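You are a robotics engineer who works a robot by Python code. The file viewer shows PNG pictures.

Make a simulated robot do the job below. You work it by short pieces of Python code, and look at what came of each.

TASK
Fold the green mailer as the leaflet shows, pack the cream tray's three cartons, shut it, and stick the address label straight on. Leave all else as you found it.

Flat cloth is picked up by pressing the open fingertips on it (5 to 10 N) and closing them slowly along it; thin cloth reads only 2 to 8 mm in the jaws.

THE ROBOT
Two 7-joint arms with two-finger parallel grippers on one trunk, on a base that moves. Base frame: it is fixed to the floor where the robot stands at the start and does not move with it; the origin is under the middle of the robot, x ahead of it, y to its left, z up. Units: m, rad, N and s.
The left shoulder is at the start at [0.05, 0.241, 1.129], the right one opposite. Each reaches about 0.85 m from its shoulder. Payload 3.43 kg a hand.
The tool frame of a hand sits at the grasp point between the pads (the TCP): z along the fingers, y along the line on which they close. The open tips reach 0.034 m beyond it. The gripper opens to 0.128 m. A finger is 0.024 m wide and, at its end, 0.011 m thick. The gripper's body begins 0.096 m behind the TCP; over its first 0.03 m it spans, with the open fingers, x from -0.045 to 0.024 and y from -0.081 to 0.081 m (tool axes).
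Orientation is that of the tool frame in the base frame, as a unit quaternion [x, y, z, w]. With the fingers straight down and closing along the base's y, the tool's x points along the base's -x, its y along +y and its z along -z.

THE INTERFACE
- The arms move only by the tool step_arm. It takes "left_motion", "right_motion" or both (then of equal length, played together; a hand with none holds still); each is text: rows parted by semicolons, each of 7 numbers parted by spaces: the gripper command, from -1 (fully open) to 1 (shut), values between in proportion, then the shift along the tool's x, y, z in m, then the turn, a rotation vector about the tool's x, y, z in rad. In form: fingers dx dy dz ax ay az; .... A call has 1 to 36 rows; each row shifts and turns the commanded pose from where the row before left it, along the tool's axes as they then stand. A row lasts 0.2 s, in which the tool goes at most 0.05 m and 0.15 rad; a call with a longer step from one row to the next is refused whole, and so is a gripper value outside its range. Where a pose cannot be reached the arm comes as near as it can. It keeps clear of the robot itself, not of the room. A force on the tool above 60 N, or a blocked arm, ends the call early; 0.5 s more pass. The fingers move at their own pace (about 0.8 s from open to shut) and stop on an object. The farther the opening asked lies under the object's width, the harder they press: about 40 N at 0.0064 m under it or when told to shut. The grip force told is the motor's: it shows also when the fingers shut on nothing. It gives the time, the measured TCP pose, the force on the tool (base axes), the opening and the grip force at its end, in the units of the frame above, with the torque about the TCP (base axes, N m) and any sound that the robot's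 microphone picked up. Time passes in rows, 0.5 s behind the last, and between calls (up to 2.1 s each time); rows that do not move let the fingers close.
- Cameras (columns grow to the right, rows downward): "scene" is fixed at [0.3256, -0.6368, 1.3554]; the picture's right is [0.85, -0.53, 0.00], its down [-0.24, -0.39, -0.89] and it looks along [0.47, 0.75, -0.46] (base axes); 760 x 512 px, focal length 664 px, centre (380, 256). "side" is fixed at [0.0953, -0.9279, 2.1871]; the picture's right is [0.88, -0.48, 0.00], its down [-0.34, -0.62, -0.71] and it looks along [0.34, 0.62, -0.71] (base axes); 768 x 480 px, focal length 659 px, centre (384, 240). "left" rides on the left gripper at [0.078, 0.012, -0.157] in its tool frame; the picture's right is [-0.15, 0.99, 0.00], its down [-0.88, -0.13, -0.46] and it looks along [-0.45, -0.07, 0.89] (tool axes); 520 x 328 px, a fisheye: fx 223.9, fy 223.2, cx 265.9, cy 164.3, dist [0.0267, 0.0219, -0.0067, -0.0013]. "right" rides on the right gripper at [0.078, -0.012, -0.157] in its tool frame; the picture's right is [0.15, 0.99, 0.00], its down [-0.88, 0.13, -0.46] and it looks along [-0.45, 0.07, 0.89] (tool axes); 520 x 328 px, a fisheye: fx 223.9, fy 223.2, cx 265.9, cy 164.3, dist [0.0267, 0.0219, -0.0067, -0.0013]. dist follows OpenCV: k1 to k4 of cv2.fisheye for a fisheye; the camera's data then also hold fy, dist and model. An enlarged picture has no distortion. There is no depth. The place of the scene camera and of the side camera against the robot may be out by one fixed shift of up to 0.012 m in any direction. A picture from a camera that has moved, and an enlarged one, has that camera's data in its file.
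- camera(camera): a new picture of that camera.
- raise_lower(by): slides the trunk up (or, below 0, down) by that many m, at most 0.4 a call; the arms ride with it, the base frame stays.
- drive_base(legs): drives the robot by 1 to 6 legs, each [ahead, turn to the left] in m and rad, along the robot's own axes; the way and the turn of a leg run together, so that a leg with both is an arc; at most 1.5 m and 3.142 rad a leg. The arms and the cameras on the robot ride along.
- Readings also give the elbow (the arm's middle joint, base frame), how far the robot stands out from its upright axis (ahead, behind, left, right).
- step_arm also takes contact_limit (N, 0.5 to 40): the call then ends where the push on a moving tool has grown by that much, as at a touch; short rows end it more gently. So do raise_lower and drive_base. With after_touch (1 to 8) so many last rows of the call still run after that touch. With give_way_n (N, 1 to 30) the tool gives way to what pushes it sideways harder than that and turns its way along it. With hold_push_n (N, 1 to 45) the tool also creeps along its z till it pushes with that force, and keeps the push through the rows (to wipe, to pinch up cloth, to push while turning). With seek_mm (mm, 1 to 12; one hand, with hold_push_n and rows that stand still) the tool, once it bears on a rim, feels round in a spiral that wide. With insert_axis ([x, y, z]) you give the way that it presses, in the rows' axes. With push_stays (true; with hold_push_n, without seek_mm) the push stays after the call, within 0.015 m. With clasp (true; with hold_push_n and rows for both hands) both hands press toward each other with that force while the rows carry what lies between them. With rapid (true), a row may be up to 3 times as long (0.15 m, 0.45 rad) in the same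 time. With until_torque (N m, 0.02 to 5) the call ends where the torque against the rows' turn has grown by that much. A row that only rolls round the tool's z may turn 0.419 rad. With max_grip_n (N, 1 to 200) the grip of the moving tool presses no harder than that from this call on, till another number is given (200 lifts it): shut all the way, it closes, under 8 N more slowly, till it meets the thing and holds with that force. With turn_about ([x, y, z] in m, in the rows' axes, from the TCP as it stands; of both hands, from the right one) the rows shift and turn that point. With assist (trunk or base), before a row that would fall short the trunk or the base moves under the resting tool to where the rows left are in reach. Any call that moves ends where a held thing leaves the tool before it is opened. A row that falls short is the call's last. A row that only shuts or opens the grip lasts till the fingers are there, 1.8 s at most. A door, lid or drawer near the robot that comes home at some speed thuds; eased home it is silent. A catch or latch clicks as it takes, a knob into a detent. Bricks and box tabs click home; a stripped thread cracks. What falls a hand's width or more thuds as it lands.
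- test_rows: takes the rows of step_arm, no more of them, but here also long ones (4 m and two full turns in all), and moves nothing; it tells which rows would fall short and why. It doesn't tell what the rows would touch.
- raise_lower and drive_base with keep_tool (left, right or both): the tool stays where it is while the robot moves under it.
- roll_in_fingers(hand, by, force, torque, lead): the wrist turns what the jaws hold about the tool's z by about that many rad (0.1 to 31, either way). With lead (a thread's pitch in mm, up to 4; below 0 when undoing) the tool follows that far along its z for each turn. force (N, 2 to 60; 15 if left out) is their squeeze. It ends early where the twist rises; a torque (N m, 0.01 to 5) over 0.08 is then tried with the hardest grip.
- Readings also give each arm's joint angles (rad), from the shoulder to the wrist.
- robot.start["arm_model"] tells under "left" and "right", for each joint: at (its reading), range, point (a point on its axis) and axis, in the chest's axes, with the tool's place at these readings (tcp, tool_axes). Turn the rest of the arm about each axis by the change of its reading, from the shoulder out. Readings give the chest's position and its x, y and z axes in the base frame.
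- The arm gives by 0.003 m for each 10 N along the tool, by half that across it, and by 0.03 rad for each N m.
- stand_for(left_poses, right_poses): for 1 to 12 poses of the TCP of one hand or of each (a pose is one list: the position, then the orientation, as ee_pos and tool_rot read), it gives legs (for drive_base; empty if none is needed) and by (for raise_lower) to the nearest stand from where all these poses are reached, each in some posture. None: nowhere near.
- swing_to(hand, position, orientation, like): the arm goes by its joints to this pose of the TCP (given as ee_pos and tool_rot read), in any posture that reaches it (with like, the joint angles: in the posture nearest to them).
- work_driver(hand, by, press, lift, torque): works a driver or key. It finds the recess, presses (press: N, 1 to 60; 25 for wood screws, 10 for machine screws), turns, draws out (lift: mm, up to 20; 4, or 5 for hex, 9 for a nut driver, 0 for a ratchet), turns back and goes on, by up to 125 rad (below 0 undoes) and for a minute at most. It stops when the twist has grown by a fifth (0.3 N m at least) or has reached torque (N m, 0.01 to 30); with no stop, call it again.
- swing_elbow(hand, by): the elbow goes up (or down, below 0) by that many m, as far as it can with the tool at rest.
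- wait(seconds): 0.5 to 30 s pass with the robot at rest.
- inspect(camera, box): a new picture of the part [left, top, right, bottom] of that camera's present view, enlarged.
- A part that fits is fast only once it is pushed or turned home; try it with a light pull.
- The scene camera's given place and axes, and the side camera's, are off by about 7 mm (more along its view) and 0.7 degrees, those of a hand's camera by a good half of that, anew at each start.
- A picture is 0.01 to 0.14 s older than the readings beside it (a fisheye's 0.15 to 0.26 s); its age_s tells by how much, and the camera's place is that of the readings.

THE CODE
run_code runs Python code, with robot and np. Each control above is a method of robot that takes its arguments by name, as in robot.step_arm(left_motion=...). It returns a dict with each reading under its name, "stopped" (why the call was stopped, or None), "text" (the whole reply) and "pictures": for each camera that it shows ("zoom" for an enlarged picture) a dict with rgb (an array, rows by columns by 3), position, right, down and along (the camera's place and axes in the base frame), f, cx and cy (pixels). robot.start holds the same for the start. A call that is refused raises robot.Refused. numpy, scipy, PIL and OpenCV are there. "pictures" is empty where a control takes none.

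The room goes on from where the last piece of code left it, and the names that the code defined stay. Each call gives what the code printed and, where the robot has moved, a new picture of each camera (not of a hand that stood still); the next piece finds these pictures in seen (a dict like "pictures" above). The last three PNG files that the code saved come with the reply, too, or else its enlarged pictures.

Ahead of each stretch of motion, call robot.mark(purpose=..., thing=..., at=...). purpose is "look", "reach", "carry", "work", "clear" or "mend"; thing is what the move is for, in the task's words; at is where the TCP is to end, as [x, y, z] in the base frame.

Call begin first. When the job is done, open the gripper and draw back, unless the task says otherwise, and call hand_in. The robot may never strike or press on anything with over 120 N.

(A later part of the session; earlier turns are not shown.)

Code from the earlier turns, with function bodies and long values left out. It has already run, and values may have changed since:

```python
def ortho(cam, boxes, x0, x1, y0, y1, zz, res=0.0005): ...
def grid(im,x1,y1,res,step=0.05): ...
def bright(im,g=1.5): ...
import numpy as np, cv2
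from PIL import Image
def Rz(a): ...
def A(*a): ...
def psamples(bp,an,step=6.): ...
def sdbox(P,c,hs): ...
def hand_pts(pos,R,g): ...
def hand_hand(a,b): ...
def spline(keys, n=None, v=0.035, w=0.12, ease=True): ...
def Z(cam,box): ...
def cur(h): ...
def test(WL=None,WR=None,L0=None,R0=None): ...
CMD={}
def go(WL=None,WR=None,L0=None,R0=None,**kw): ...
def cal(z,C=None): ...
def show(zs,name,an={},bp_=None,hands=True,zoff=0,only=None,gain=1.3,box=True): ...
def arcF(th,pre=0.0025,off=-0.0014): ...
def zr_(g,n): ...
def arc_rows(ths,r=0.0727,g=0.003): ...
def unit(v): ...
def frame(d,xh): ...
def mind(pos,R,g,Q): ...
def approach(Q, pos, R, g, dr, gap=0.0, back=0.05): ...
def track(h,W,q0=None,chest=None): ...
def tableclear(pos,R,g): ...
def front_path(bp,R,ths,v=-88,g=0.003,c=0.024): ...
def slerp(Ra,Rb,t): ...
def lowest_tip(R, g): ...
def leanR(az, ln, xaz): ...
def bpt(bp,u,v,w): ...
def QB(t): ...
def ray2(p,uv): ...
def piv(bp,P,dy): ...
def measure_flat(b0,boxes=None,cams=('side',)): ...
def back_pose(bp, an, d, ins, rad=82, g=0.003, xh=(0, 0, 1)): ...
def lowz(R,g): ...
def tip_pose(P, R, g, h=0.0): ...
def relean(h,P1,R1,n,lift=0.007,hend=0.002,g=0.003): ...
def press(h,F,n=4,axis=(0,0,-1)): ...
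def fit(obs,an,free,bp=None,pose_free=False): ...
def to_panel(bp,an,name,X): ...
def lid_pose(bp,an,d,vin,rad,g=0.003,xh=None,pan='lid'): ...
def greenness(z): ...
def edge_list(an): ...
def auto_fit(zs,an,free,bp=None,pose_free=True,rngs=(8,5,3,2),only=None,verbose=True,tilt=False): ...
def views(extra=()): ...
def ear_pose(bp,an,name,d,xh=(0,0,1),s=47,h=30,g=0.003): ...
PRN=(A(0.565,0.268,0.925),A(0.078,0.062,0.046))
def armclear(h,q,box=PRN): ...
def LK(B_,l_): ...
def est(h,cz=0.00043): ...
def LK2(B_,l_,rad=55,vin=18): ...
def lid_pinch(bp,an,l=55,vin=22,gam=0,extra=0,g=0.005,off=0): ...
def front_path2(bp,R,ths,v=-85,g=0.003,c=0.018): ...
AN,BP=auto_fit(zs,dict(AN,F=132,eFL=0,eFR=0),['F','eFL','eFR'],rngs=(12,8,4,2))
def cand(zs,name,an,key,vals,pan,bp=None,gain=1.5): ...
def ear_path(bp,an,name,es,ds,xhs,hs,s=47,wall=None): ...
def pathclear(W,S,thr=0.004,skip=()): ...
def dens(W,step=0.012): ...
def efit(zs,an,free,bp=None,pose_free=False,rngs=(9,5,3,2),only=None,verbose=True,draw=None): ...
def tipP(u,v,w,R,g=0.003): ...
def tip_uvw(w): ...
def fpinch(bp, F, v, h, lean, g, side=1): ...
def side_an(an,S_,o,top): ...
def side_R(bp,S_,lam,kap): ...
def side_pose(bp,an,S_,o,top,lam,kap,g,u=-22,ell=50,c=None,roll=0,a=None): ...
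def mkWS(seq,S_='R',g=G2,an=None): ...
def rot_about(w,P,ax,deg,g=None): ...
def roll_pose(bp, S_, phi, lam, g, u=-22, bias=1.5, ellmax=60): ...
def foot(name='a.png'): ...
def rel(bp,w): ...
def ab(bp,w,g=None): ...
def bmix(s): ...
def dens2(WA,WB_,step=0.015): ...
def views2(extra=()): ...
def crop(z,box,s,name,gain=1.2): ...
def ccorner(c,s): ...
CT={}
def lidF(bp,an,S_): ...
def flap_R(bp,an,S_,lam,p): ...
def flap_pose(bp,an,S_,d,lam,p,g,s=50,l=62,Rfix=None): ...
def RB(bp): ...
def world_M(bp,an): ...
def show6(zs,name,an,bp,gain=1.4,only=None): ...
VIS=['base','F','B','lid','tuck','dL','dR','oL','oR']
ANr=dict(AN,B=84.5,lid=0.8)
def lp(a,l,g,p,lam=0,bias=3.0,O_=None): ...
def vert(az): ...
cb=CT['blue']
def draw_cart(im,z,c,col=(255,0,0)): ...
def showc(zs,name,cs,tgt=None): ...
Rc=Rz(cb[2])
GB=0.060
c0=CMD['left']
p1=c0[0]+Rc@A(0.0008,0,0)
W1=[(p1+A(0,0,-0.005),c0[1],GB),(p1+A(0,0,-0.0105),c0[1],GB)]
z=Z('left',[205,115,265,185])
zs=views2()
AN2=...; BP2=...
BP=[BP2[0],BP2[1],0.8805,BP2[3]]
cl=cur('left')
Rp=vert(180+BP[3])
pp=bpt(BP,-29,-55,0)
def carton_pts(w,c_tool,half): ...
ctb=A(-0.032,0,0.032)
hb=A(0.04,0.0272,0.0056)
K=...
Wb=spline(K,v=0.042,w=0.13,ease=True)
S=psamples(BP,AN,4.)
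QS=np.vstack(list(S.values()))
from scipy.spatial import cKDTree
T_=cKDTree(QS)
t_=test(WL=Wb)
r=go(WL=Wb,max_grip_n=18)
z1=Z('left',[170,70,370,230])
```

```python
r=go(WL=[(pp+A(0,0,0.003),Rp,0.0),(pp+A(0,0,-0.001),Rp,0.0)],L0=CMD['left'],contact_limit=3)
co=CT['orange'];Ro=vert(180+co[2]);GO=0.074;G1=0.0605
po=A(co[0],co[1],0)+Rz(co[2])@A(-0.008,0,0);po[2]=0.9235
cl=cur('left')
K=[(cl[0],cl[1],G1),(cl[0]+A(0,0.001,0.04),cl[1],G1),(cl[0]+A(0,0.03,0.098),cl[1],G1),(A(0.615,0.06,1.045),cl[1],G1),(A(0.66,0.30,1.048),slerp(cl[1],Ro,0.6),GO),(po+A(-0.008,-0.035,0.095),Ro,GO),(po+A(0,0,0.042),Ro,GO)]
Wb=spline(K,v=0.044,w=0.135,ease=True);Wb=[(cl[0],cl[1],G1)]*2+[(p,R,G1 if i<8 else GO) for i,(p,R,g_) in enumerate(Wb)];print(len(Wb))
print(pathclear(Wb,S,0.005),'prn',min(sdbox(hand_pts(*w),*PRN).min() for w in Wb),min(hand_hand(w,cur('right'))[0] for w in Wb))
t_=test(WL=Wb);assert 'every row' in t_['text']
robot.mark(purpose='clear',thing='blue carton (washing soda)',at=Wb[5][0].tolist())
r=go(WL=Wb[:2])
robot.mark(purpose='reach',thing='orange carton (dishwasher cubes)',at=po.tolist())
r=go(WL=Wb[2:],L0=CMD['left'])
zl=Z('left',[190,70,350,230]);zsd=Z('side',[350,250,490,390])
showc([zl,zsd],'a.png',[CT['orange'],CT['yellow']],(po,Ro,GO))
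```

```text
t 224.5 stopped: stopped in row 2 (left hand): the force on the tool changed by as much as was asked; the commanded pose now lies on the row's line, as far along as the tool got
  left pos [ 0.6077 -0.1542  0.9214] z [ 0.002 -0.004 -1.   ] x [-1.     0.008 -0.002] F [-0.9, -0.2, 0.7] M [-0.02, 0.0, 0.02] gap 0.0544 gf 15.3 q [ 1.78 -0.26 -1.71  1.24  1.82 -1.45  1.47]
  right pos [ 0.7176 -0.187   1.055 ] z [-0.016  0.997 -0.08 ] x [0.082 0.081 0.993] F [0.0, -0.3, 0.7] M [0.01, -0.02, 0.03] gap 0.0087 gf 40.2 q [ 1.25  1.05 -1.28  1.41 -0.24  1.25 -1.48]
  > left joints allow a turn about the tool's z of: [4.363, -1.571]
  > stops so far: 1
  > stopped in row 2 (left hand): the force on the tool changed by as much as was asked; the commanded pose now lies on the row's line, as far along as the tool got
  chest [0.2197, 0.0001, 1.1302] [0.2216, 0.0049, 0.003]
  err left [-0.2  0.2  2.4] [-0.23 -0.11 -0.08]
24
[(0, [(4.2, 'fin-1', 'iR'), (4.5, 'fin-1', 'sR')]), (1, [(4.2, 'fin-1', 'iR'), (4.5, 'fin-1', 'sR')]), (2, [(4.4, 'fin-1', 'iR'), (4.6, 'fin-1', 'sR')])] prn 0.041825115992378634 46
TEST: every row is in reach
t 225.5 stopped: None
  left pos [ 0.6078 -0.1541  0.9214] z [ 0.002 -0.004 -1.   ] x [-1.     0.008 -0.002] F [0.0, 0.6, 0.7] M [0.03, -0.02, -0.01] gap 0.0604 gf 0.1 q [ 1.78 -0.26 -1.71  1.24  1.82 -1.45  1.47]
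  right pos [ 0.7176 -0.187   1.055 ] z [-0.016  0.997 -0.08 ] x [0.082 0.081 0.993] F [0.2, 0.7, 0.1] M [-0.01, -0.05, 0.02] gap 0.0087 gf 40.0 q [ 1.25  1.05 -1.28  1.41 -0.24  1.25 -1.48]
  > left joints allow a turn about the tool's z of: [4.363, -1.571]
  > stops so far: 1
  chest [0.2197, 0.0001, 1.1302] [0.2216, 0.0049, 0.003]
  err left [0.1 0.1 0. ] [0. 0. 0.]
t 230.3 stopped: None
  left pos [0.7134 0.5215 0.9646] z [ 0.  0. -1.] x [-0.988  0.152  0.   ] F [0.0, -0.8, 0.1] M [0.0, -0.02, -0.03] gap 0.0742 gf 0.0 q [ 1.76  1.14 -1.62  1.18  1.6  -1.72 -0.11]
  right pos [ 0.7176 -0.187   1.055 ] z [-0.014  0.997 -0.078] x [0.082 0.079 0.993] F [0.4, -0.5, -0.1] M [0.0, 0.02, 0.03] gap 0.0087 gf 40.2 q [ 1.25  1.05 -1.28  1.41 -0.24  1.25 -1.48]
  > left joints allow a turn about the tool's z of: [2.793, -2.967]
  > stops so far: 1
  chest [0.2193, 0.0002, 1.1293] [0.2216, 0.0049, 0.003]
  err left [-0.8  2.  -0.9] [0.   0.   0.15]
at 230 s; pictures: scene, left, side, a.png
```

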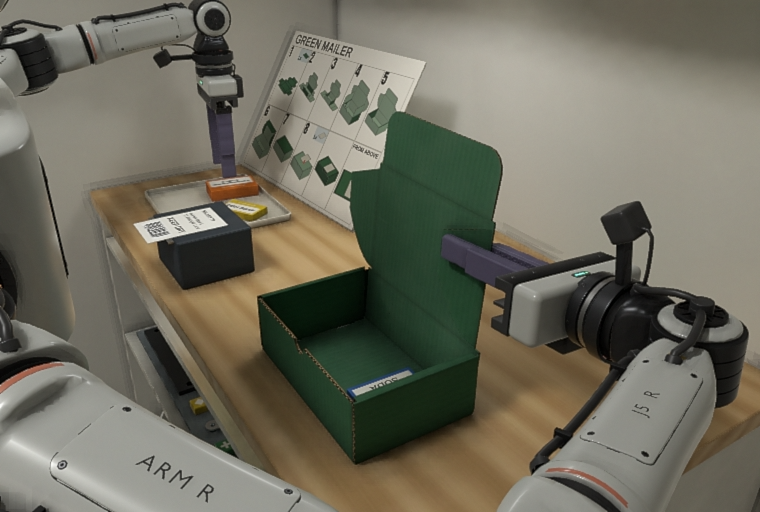

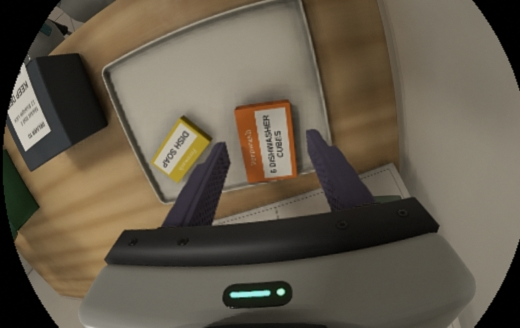

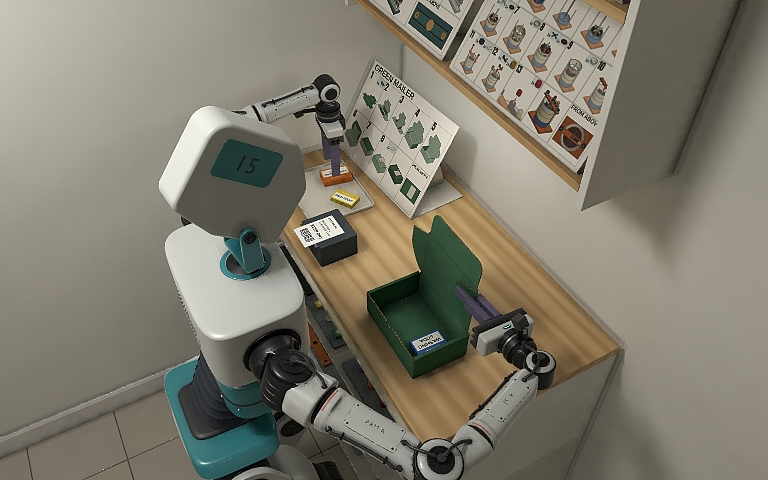

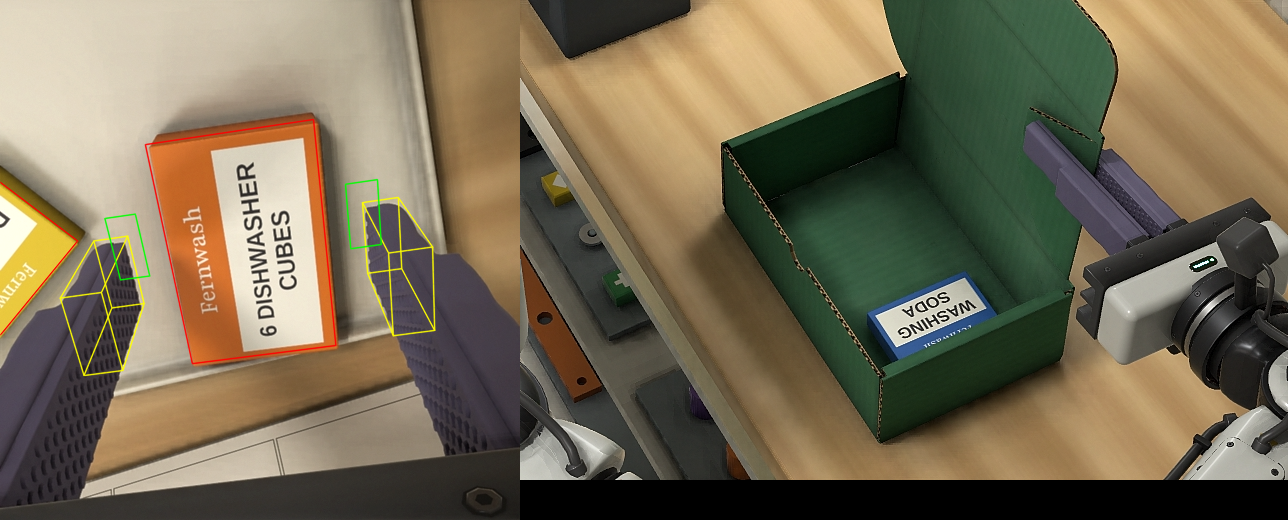

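```python
r=go(WL=[(po+A(0,0,0.022),Ro,GO),(po+A(0,0,0.007),Ro,GO),(po,Ro,GO),(po,Ro,0.0)],L0=CMD['left'],max_grip_n=18)
assert r['stopped'] is None and 0.053<r['left_finger_gap']<0.060
cl=cur('left');pp=bpt(BP,-6,54.5,0);pp[2]=cl[0][2]-0.8847+0.882+0.001
cto=A(-0.008,0,0.0288);ho=A(0.0433,0.0283,0.010)
K=[(cl[0],cl[1],0.0),(cl[0]+A(-0.001,-0.003,0.04),cl[1],0.0),(cl[0]+A(-0.012,-0.05,0.10),cl[1],0.0),(A(0.672,0.32,1.045),slerp(cl[1],Rp,0.5),0.0),(A(0.64,0.13,1.045),slerp(cl[1],Rp,0.9),0.0),(pp+A(0,0.05,0.108),Rp,0.0),(pp+A(0,0.001,0.062),Rp,0.0),(pp+A(0,0,0.006),Rp,0.0)]
Wb=spline(K,v=0.042,w=0.13,ease=True);print(len(Wb))
cb_=[round(T_.query(carton_pts(w,cto,ho))[0].min()*1000) for w in Wb];print('carton-box',cb_[-12:],'carton-prn',round(min(sdbox(carton_pts(w,cto,ho),*PRN).min() for w in Wb),3))
pc=pathclear(Wb,S,0.008);print(pc)
t_=test(WL=Wb);assert 'every row' in t_['text'] and min(cb_[:-1])>8 and all(c[1][0][0]>3 for c in pc)
robot.mark(purpose='carry',thing='orange carton (dishwasher cubes)',at=pp.tolist())
r=go(WL=Wb)
assert r['stopped'] is None
r=go(WL=[(pp+A(0,0,0.002),Rp,0.0),(pp+A(0,0,-0.002),Rp,0.0)],L0=CMD['left'],contact_limit=3)
z1=Z('left',[170,70,370,230]);show6([z1,Z('side',[350,250,490,390])],'a.png',AN,BP,only=VIS)
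```

```text
t 232.5 stopped: None
  left pos [0.7104 0.5192 0.9245] z [ 0.002 -0.    -1.   ] x [-0.989  0.15  -0.002] F [0.3, -0.8, 0.0] M [-0.04, 0.03, 0.03] gap 0.0577 gf 12.5 q [ 1.67  1.17 -1.62  1.23  1.59 -1.62 -0.09]
  right pos [ 0.7176 -0.187   1.055 ] z [-0.013  0.997 -0.079] x [0.081 0.08  0.993] F [-0.3, 0.6, -0.6] M [0.06, 0.02, 0.0] gap 0.0087 gf 39.9 q [ 1.25  1.05 -1.28  1.41 -0.24  1.25 -1.48]
  > left joints allow a turn about the tool's z of: [2.793, -2.967]
  > stops so far: 1
  chest [0.2193, 0.0002, 1.1293] [0.2216, 0.0049, 0.003]
  err left [-3.8 -0.3  1. ] [-0.01 -0.11  0.27]
21
carton-box [158, 121, 86, 53, 35, 36, 37, 27, 23, 24, 20, 10] carton-prn 0.035
[]
TEST: every row is in reach
t 237.1 stopped: None
  left pos [ 0.6328 -0.0443  0.9287] z [ 0.     0.002 -1.   ] x [-1.     0.012  0.   ] F [0.5, -0.1, -1.4] M [0.03, 0.01, 0.01] gap 0.0577 gf 15.4 q [ 1.76  0.09 -1.68  1.55  1.77 -1.48  1.43]
  right pos [ 0.7177 -0.187   1.055 ] z [-0.012  0.997 -0.078] x [0.081 0.079 0.994] F [1.1, 1.2, 0.4] M [0.03, -0.02, -0.03] gap 0.0087 gf 40.1 q [ 1.25  1.05 -1.28  1.41 -0.24  1.25 -1.48]
  > left joints allow a turn about the tool's z of: [4.363, -1.571]
  > stops so far: 1
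  chest [0.2193, 0.0002, 1.1293] [0.2216, 0.0049, 0.003]
  err left [ 1.2  0.7 -0.1] [ 0.11 -0.   -0.3 ]
t 238.3 stopped: stopped in row 2 (left hand): the force on the tool changed by as much as was asked; the commanded pose now lies on the row's line, as far along as the tool got
  left pos [ 0.6328 -0.0453  0.9229] z [ 0.  0. -1.] x [-1.     0.012  0.   ] F [0.1, 0.2, 0.5] M [-0.02, -0.01, 0.01] gap 0.0577 gf 15.6 q [ 1.76  0.09 -1.69  1.56  1.76 -1.48  1.44]
  right pos [ 0.7176 -0.187   1.055 ] z [-0.016  0.997 -0.08 ] x [0.082 0.081 0.993] F [0.4, 0.8, 0.0] M [0.03, -0.07, -0.03] gap 0.0087 gf 40.1 q [ 1.25  1.05 -1.28  1.41 -0.24  1.25 -1.48]
  > left joints allow a turn about the tool's z of: [4.363, -1.571]
  > stops so far: 1
  > stopped in row 2 (left hand): the force on the tool changed by as much as was asked; the commanded pose now lies on the row's line, as far along as the tool got
  chest [0.2193, 0.0002, 1.1291] [0.2216, 0.0049, 0.003]
  err left [ 1.2 -0.3  2.1] [ 0.   0.  -0.3]
at 238 s; pictures: scene, left, side, a.png
```

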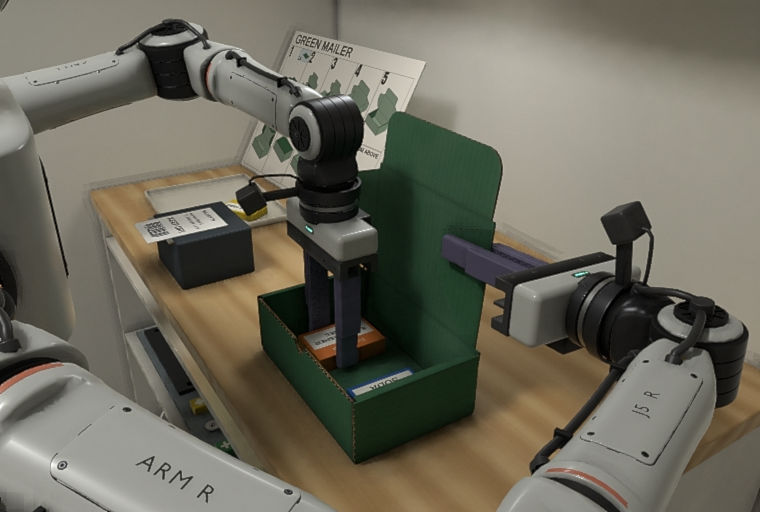

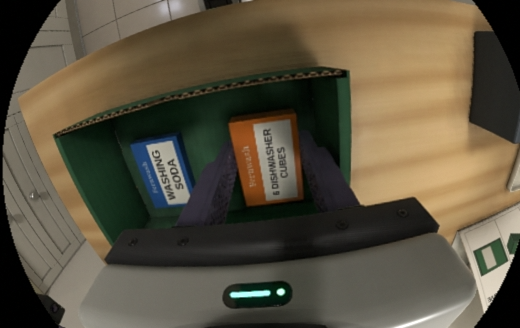

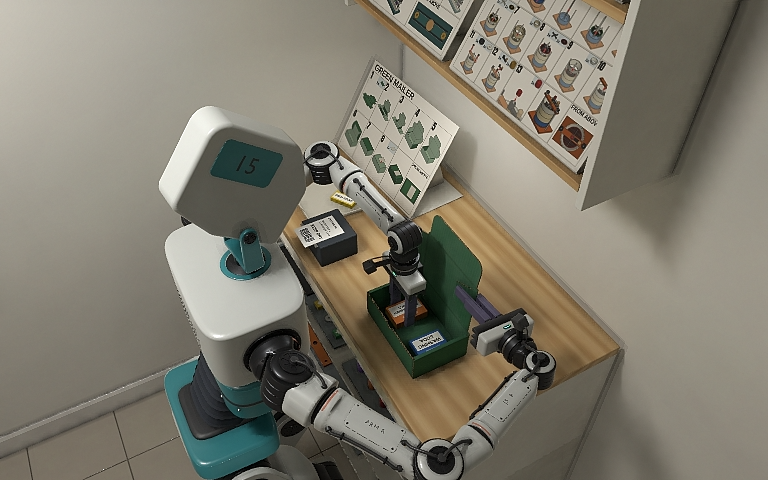

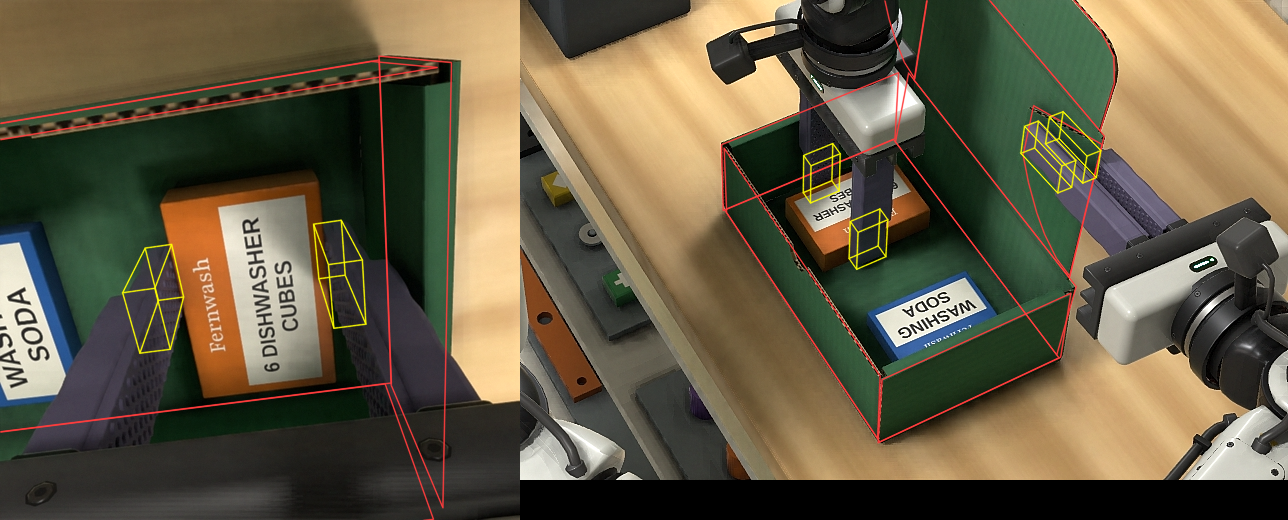

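```python
cy=CT['yellow'];azy=180+cy[2];Ry_=leanR(azy,12,azy);GY=0.086;G1=0.0638
py=tip_pose(A(cy[0],cy[1],0.8845),Ry_,GY,0.0022)[0];print(py)
cl=cur('left');up=-Ry_[:,2]
K=[(cl[0],cl[1],G1),(cl[0]+A(0,0.001,0.04),cl[1],G1),(cl[0]+A(0,0.03,0.098),cl[1],G1),(A(0.645,0.14,1.045),slerp(cl[1],Ry_,0.35),GY),(A(0.675,0.31,1.04),slerp(cl[1],Ry_,0.85),GY),(py+A(-0.006,-0.012,0.08),Ry_,GY),(py+A(0,0,0.036),Ry_,GY)]
Wb=spline(K,v=0.044,w=0.135,ease=True);Wb=[(cl[0],cl[1],G1)]*2+[(p,R,G1 if i<7 else GY) for i,(p,R,g_) in enumerate(Wb)];print(len(Wb))
pc=pathclear(Wb,S,0.005);pr_=min(sdbox(hand_pts(*w),*PRN).min() for w in Wb);print(pc,'prn',pr_)
t_=test(WL=Wb);assert 'every row' in t_['text'] and pr_>0.012
robot.mark(purpose='clear',thing='orange carton (dishwasher cubes)',at=Wb[5][0].tolist())
r=go(WL=Wb[:2])
robot.mark(purpose='reach',thing='yellow carton (dish soap)',at=py.tolist())
r=go(WL=Wb[2:],L0=CMD['left'])
zl=Z('left',[180,60,360,240]);zsd=Z('side',[350,250,490,390])
showc([zl,zsd],'a.png',[CT['yellow']],(py+Ry_[:,2]*0.026,Ry_,GY))
```

```text
[0.69629944 0.41147099 0.92245196]
18
[(0, [(2.6, 'fin+1', 'iL'), (2.6, 'fin+1', 'sL')]), (1, [(2.6, 'fin+1', 'iL'), (2.6, 'fin+1', 'sL')]), (2, [(2.5, 'fin+1', 'iL'), (2.5, 'fin+1', 'sL')])] prn 0.035216672735591
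TEST: every row is in reach
t 239.7 stopped: None
  left pos [ 0.6331 -0.0448  0.9231] z [ 0.002 -0.    -1.   ] x [-1.     0.006 -0.002] F [0.2, 0.1, -0.1] M [0.02, -0.01, 0.03] gap 0.0633 gf 0.0 q [ 1.76  0.1  -1.69  1.56  1.76 -1.48  1.44]
  right pos [ 0.7176 -0.1868  1.055 ] z [-0.014  0.997 -0.08 ] x [0.084 0.081 0.993] F [-0.3, 0.8, -0.8] M [0.2, 0.0, -0.01] gap 0.0087 gf 39.9 q [ 1.25  1.05 -1.28  1.41 -0.24  1.25 -1.48]
  > left joints allow a turn about the tool's z of: [4.363, -1.571]
  > stops so far: 1
  chest [0.2193, 0.0003, 1.1292] [0.2216, 0.0049, 0.003]
  err left [0.3 0.5 0.2] [-0.   -0.11  0.34]
t 243.6 stopped: None
  left pos [0.6926 0.4105 0.9583] z [ 0.176  0.109 -0.978] x [-0.838 -0.504 -0.207] F [0.2, 0.0, 0.0] M [-0.02, -0.03, -0.01] gap 0.0865 gf 0.1 q [ 1.81  1.23 -1.68  1.79  1.49 -1.57  1.09]
  right pos [ 0.7177 -0.1842  1.0613] z [-0.014  0.998 -0.06 ] x [0.085 0.061 0.995] F [-0.3, 3.1, 10.0] M [0.39, 0.2, -0.07] gap 0.0084 gf 39.9 q [ 1.24  1.04 -1.27  1.41 -0.22  1.25 -1.48]
  > left joints allow a turn about the tool's z of: [4.014, -1.92]
  > stops so far: 1
  chest [0.2201, 0.0004, 1.1328] [0.2216, 0.0049, 0.003]
  err left [-3.7 -1.  -0.2] [ 0.09  0.11 -0.1 ]
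at 244 s; pictures: scene, right, left, side, a.png
```

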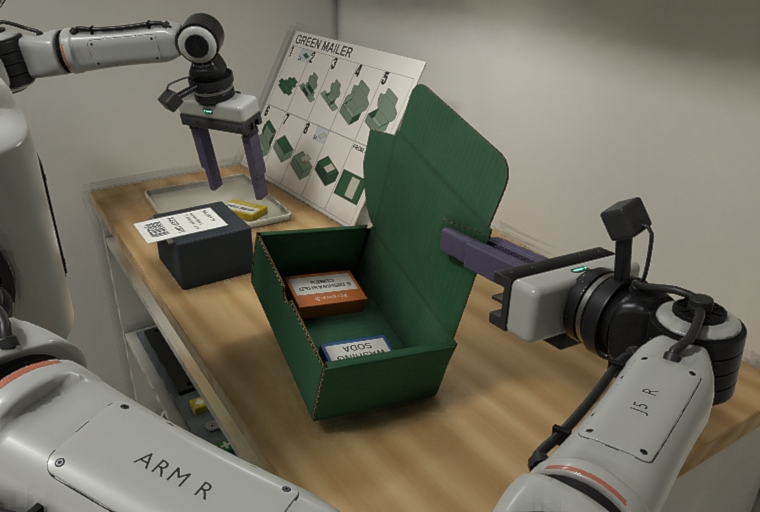

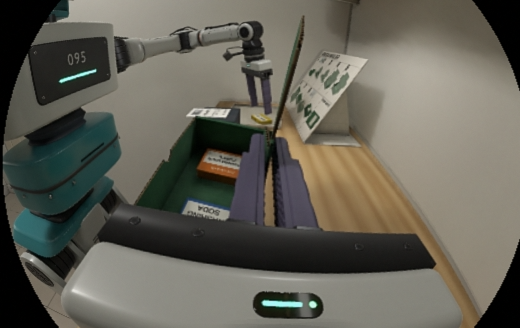

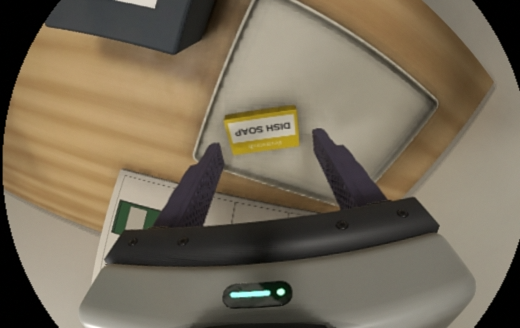

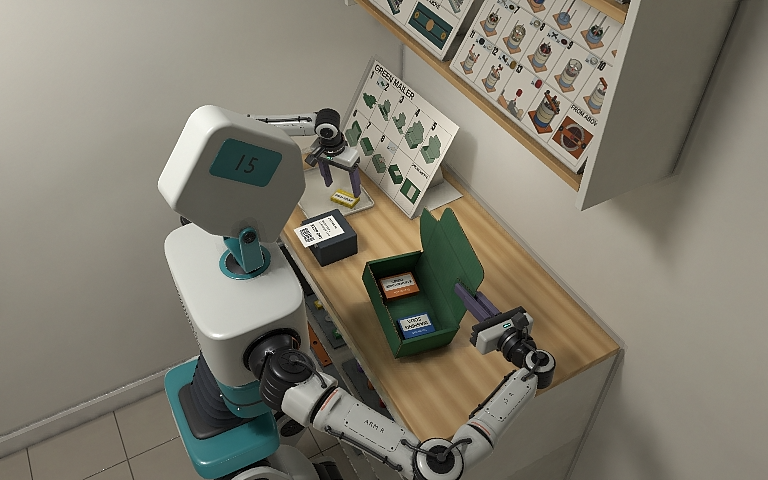

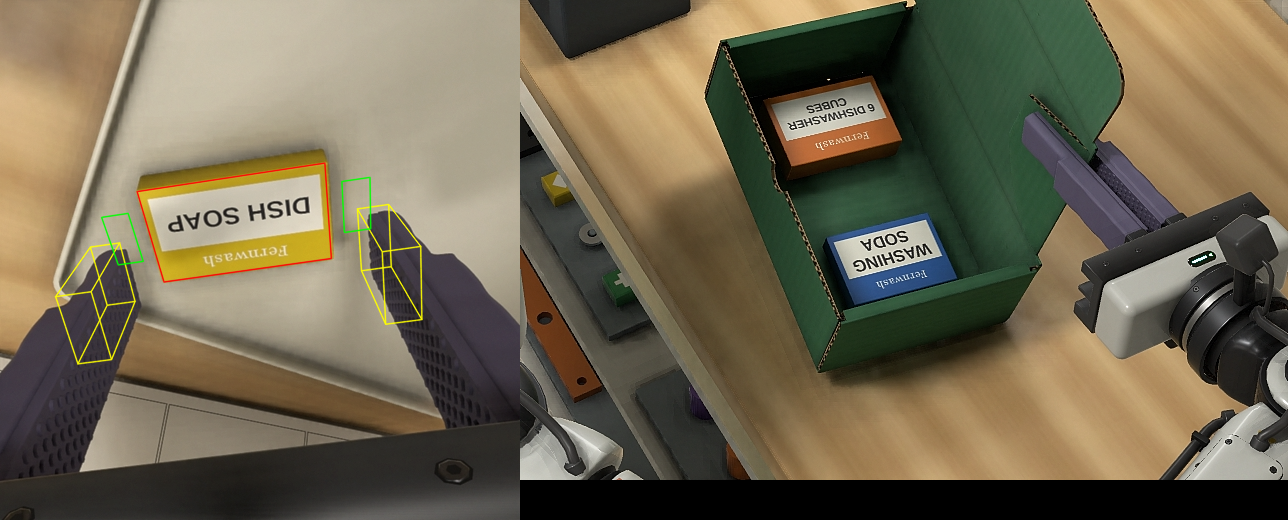

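```python
zs=[Z('side',[330,190,560,380]),Z('scene',[230,70,560,290]),Z('scene',[230,210,560,430]),Z('right',[130,20,350,240])]
def uv(z,x,y): return (x,y)
zA=Z('side',[350,250,490,390]);zB=Z('scene',[230,200,480,430])
show([zA,zB],'b.png',box=False,hands=False,gain=1.5)
best=None
for roll in(12,15,18,21):
    b0=[0.638,0,0,0,roll,0];R_=RB(b0);piv_=A(0.638,-0.213+np.sin(np.radians(roll))*0.17,0.8805)
    c=piv_+R_@A(0,0.1132,0);b0[:3]=c
    a_,b_=efit6(zs,dict(AN,dR=174),['F','B','lid','dL','tuck'],bp=b0,rngs=(16,12,9,6,4,3,2),only=['F','tuck','dL','oL','oR'])
    if roll==18: AN2,BP2=a_,b_
show6([zs[0],zs[2]],'a.png',AN2,BP2,only=VIS)
zt_=[Z('side',[370,260,415,290]),Z('right',[180,115,260,185])];show(zt_,'c.png',box=False,hands=False,gain=2.2)
```

```text
{'F': 88.8, 'B': 83.6, 'lid': 7.7, 'dL': 0.4, 'tuck': -3.3} [ 0.6357 -0.0509  0.9139 -5.6825 12.4638  7.2857] {'F': (73, 0.1), 'tuck': (49, 0.1), 'dL': (26, 0.3), 'oL': (1, 0.9), 'oR': (30, 0.3)}
{'F': 88.8, 'B': 83.6, 'lid': 7.7, 'dL': 0.4, 'tuck': -3.3} [ 0.6357 -0.0509  0.9139 -5.6841 12.4618  7.2833] {'F': (74, 0.1), 'tuck': (49, 0.1), 'dL': (26, 0.3), 'oL': (1, 0.9), 'oR': (30, 0.3)}
{'F': 88.7, 'B': 83.6, 'lid': 7.7, 'dL': 0.5, 'tuck': -3.3} [ 0.6357 -0.0509  0.9139 -5.6876 12.4531  7.2875] {'F': (74, 0.1), 'tuck': (49, 0.1), 'dL': (26, 0.3), 'oL': (1, 0.9), 'oR': (30, 0.3)}
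{'F': 88.8, 'B': 83.6, 'lid': 7.7, 'dL': 0.5, 'tuck': -3.3} [ 0.6357 -0.0509  0.9139 -5.6844 12.4605  7.2749] {'F': (74, 0.1), 'tuck': (49, 0.1), 'dL': (26, 0.3), 'oL': (1, 0.9), 'oR': (30, 0.3)}
at 244 s; pictures: b.png, a.png, c.png
```

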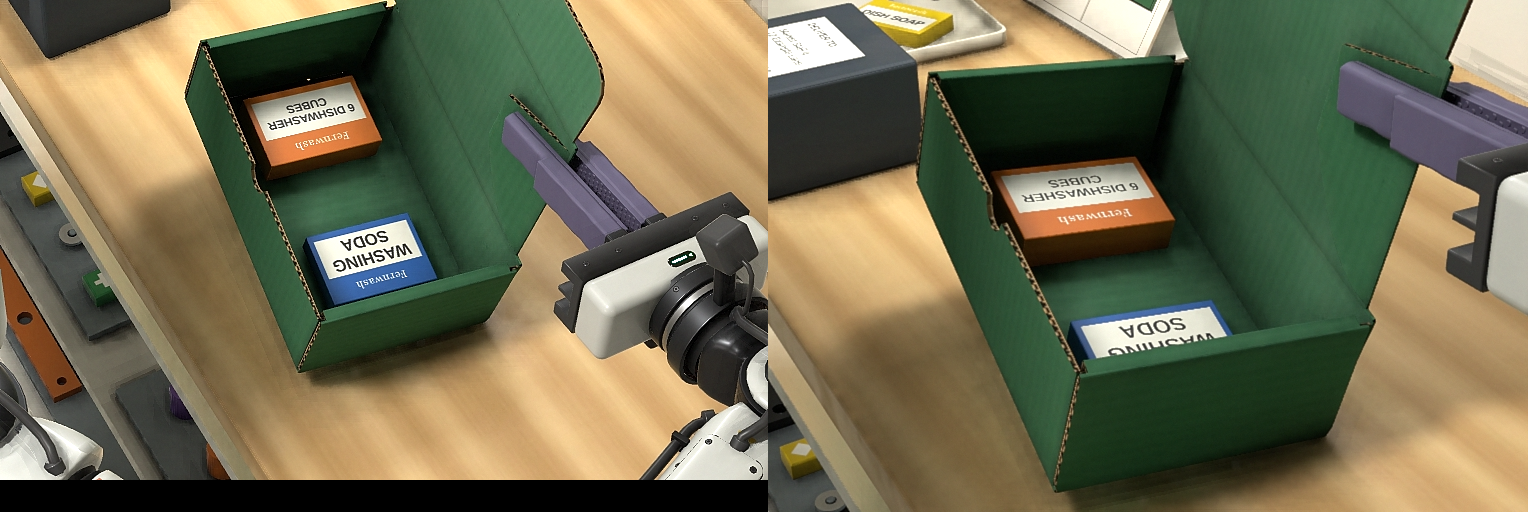

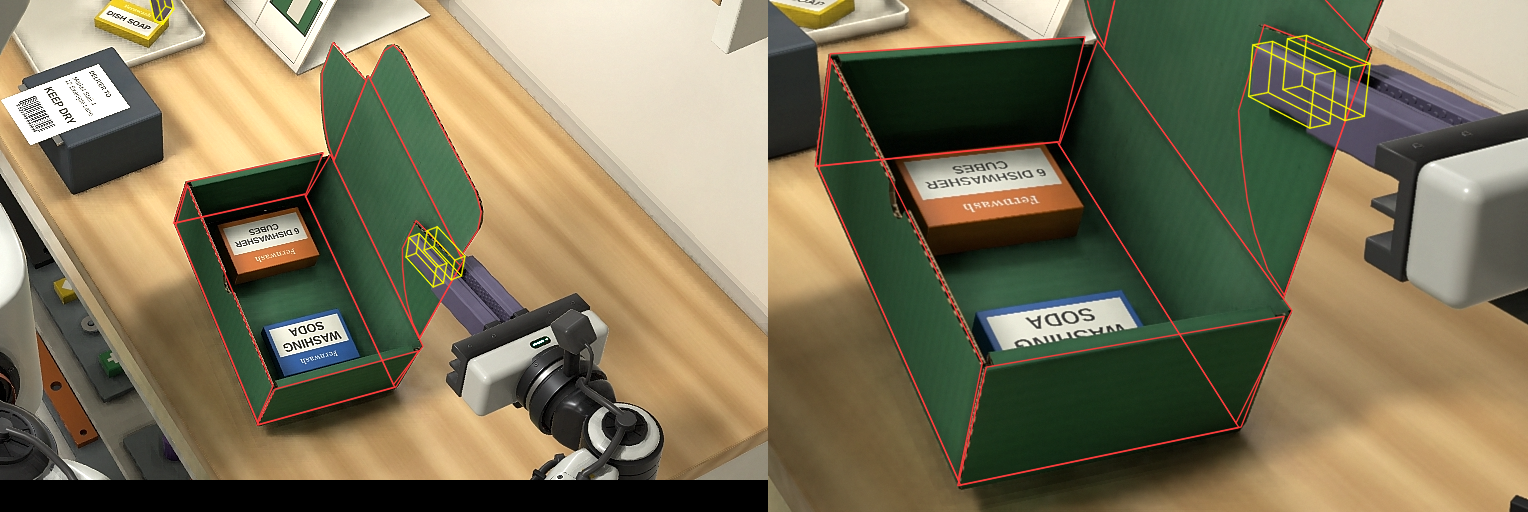

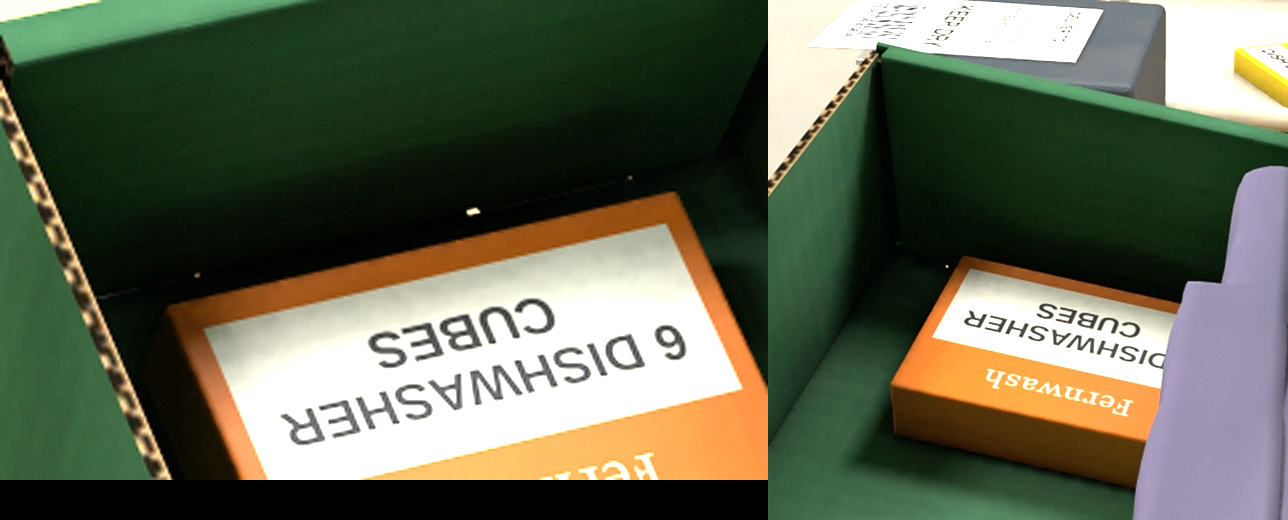

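```python
def lidT(bp,an):
    M=world_M(bp,an)['lid'];return M[:3,3].copy(),M[:3,:3]*1000
def grip_in_lid(bp,an,w):
    o,Rl=lidT(bp,an);return (Rl.T@(w[0]-o),Rl.T@w[1])
def from_lid(bp,an,gl,g=0.0):
    o,Rl=lidT(bp,an);return (o+Rl@gl[0],Rl@gl[1],g)
GL=grip_in_lid(BP2,AN2,cur('right'));print('tip l,v,n',((GL[0]+GL[1]@A(0,0,0.034))*1000).round(1),'\n',GL[1].round(3))
GL0=grip_in_lid(BP,AN,(A(0.7176,-0.187,1.055),frame((-0.016,0.997,-0.08),(0.082,0.081,0.993))));print('before',((GL0[0]+GL0[1]@A(0,0,0.034))*1000).round(1),'\n',GL0[1].round(3))
Bt=[0.637,-0.080,0.8805,0.0,0,0];ANt=dict(AN,B=83.7,lid=1.7)
wt=from_lid(Bt,ANt,GL);print(wt[0].round(4),wt[1].round(3),cur('right')[0],est('right')[0])
```

```text
tip l,v,n [ 99.1 -55.1   5.8] 
 [[ 0.959 -0.005 -0.284]
 [ 0.283  0.113  0.952]
 [ 0.027 -0.994  0.11 ]]
before [ 98.7 -53.    7.6] 
 [[ 0.997 -0.002 -0.082]
 [ 0.082  0.016  0.997]
 [-0.001 -1.     0.016]]
[ 0.7234 -0.1675  1.0618] [[ 0.05   0.99  -0.133]
 [ 0.283  0.113  0.952]
 [ 0.958 -0.085 -0.274]] [ 0.7177 -0.1842  1.0613] [ 0.71779 -0.18513  1.057  ]
at 244 s; pictures: none, as the robot has not moved
```

```python
Bt=[0.637,-0.092,0.8805,0.0,0,0]
def lowc(b): return min((RB(b)@A(i*0.0717,j*0.1132,0))[2] for i in(-1,1) for j in(-1,1))
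Wr=[];n=9
for i in range(1,n+1):
    s=0.5-0.5*np.cos(np.pi*i/n);b=np.array(BP2)+(np.array(Bt)-np.array(BP2))*s
    b[2]=0.8805-lowc(b)+0.004*np.sin(np.pi*i/n)-(0.0012 if i==n else 0)
    sl=min(1,i/3);a=dict(AN2,lid=AN2['lid']+(1.7-AN2['lid'])*sl);b[5]=b[5]-(BP2[5]*(1-s))*sl*0.75;b[2]=0.8805-lowc(b)+0.004*np.sin(np.pi*i/n)-(0.0012 if i==n else 0)
    Wr.append(from_lid(list(b),a,GL));print(b.round(3),Wr[-1][0].round(4))
eR=est('right');t_=test(WR=Wr,R0=eR);assert 'every row' in t_['text']
robot.mark(purpose='mend',thing='green mailer (lay it flat again)',at=Wr[-1][0].tolist())
r=go(WR=Wr,R0=eR)
zs=views2([Z('right',[130,20,350,240])])
AN2,BP2=efit6(zs,dict(AN,dR=174),['F','B','lid','dL','tuck'],bp=Bt,rngs=(12,9,6,4,3,2),only=['F','tuck','dL','oL','oR'])
show6([zs[1],zs[3]],'a.png',AN2,BP2,only=VIS)
```

```text
[ 0.636 -0.052  0.912 -5.516 12.078  5.301] [ 0.7169 -0.184   1.0633]
[ 0.636 -0.056  0.909 -5.022 10.996  3.217] [ 0.7168 -0.1837  1.0652]
[ 0.636 -0.061  0.904 -4.266  9.34   1.366] [ 0.7177 -0.1833  1.0666]
[ 0.636 -0.068  0.9   -3.338  7.308  1.069] [ 0.7195 -0.1827  1.0672]
[ 0.636 -0.075  0.896 -2.35   5.145  0.753] [ 0.7211 -0.1819  1.0671]
[ 0.637 -0.082  0.891 -1.422  3.113  0.455] [ 0.7223 -0.1811  1.0663]
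[ 0.637 -0.087  0.886 -0.665  1.457  0.213] [ 0.7231 -0.1802  1.0649]
[ 0.637 -0.091  0.883 -0.172  0.376  0.055] [ 0.7235 -0.1797  1.0633]
[ 0.637 -0.092  0.879  0.     0.     0.   ] [ 0.7237 -0.1795  1.0606]
TEST: every row is in reach
t 245.9 stopped: None
  left pos [0.695  0.412  0.9588] z [ 0.176  0.111 -0.978] x [-0.838 -0.504 -0.208] F [-0.5, -0.3, 0.9] M [0.0, 0.02, -0.01] gap 0.0865 gf 0.1 q [ 1.81  1.23 -1.68  1.78  1.49 -1.57  1.09]
  right pos [ 0.724  -0.1815  1.0611] z [-0.132  0.954 -0.271] x [0.059 0.28  0.958] F [0.6, -0.6, 4.4] M [-0.12, 0.11, -0.06] gap 0.0084 gf 39.4 q [ 1.4   0.94 -1.32  1.28 -0.42  1.42 -1.35]
  > right joints allow a turn about the tool's z of: [4.887, -1.745]
  > stops so far: 1
  chest [0.2205, -0.0, 1.1329] [0.2216, 0.0049, 0.003]
  err right [ 0.3 -2.   0.5] [ 0.13  0.42 -0.17]
{'F': 88.8, 'B': 83.0, 'lid': 2.7, 'dL': 0.6, 'tuck': -3.2} [ 0.6364 -0.0926  0.8813 -0.1456  0.1198  0.3354] {'F': (91, 0.1), 'tuck': (70, 0.1), 'dL': (31, 0.3), 'oR': (36, 0.2)}
at 246 s; pictures: scene, right, side, a.png
```

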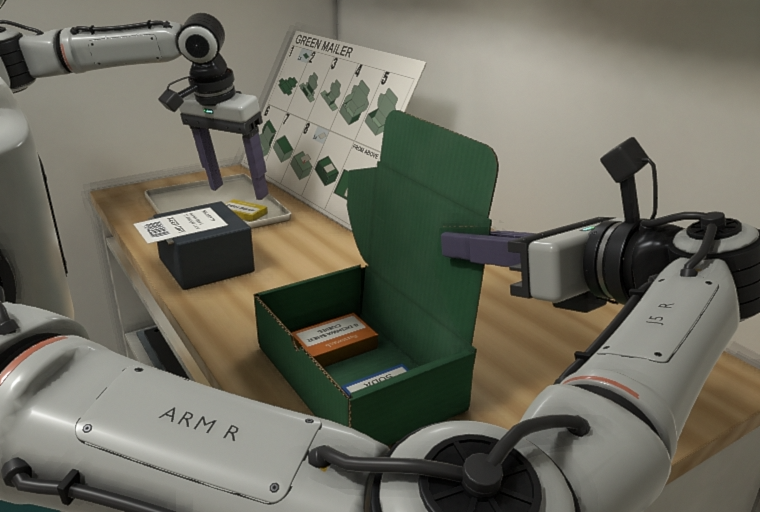

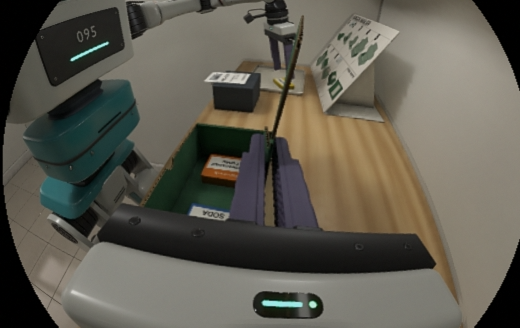

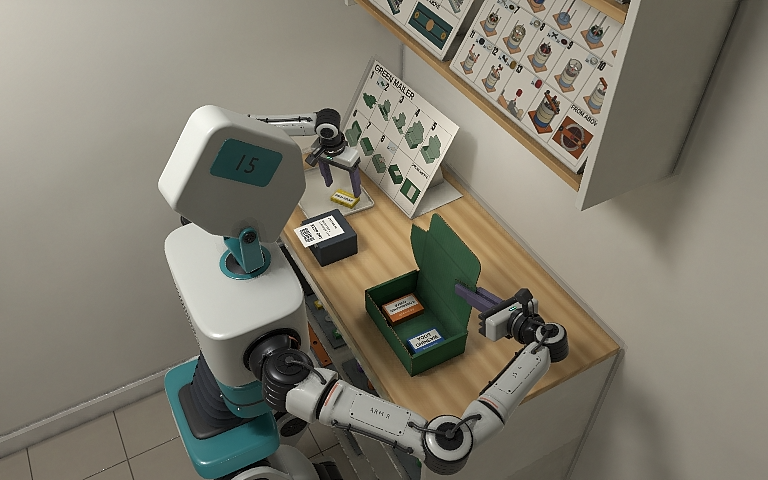

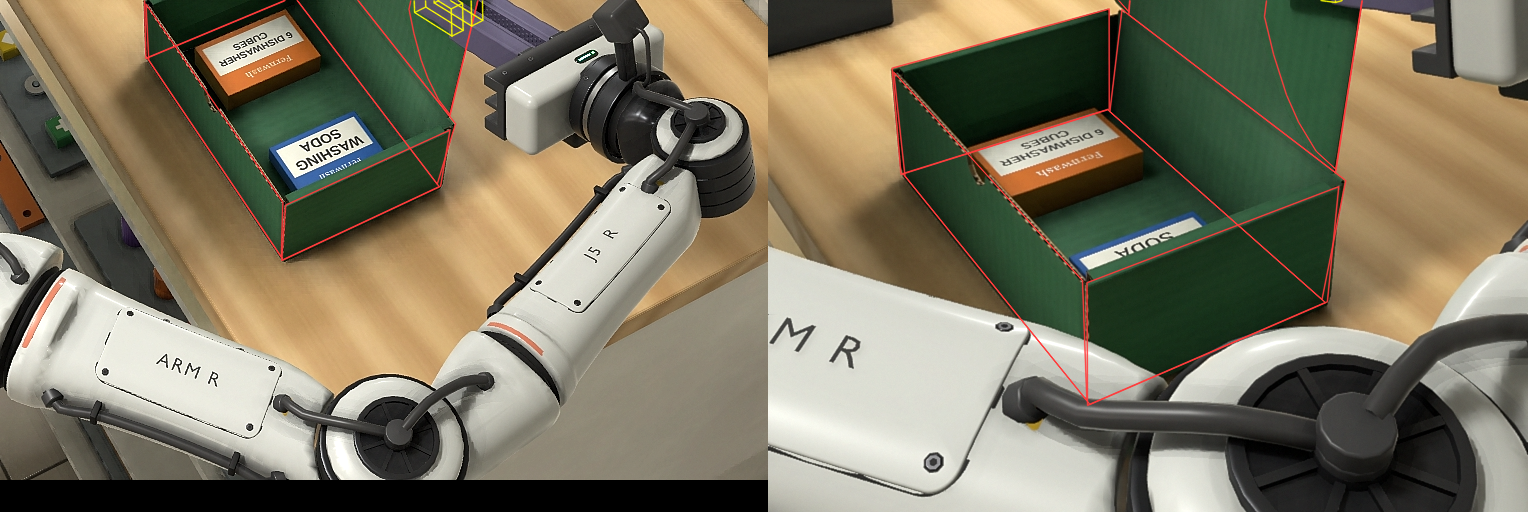

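```python
BP=[BP2[0],BP2[1],0.8805,BP2[3]];AN.update(AN2)
zsd=cal(Z('side',[370,280,460,365]))
ims=[]
for zz in(0.882+0.0201,0.882+0.0111):
    im=bright(ortho(None,[zsd],0.57,0.70,-0.19,0.0,zz,res=0.00025),1.3);ims.append(grid(np.ascontiguousarray(im),0.70,0.0,0.00025,0.02))
Image.fromarray(np.hstack(ims)).save('a.png')
robot.mark(purpose='reach',thing='yellow carton (dish soap)',at=py.tolist())
r=go(WL=[(py+A(0,0,0.02),Ry_,GY),(py+A(0,0,0.008),Ry_,GY),(py+A(0,0,0.0005),Ry_,GY)],contact_limit=7)
if r['stopped'] is None: r=go(WL=[(CMD['left'][0],Ry_,0.0)],L0=CMD['left'],max_grip_n=18)
showc([Z('left',[180,60,360,240])],'b.png',[CT['yellow']])
```

```text
t 247.7 stopped: None
  left pos [0.6962 0.4098 0.9237] z [ 0.181  0.104 -0.978] x [-0.836 -0.508 -0.209] F [-0.5, -0.1, 0.4] M [-0.02, -0.01, -0.02] gap 0.0865 gf 0.0 q [ 1.83  1.24 -1.8   1.8   1.47 -1.47  1.11]
  right pos [ 0.7239 -0.1815  1.061 ] z [-0.132  0.954 -0.271] x [0.059 0.28  0.958] F [-0.4, 0.9, 3.8] M [-0.1, 0.08, -0.12] gap 0.0084 gf 40.2 q [ 1.41  0.94 -1.32  1.28 -0.41  1.42 -1.34]
  > left joints allow a turn about the tool's z of: [4.014, -1.745]
  > stops so far: 1
  chest [0.2189, 0.0, 1.1281] [0.2216, 0.0049, 0.003]
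  err left [-0.1 -1.7  0.7] [-0.2  -0.21  0.08]
t 249.1 stopped: None
  left pos [0.6962 0.4095 0.924 ] z [ 0.183  0.105 -0.977] x [-0.835 -0.508 -0.211] F [0.5, 0.0, 1.6] M [-0.07, -0.05, 0.03] gap 0.0743 gf 15.7 q [ 1.83  1.24 -1.79  1.8   1.47 -1.47  1.11]
  right pos [ 0.7238 -0.1815  1.061 ] z [-0.134  0.954 -0.269] x [0.059 0.278 0.959] F [-0.4, -0.3, 4.4] M [-0.06, 0.08, -0.09] gap 0.0084 gf 40.5 q [ 1.41  0.94 -1.32  1.28 -0.41  1.42 -1.34]
  > left joints allow a turn about the tool's z of: [4.014, -1.745]
  > stops so far: 1
  chest [0.2188, -0.0001, 1.1281] [0.2216, 0.0049, 0.003]
  err left [-0.1 -2.   1. ] [-0.17 -0.32  0.08]
at 249 s; pictures: scene, left, side, a.png, b.png
```

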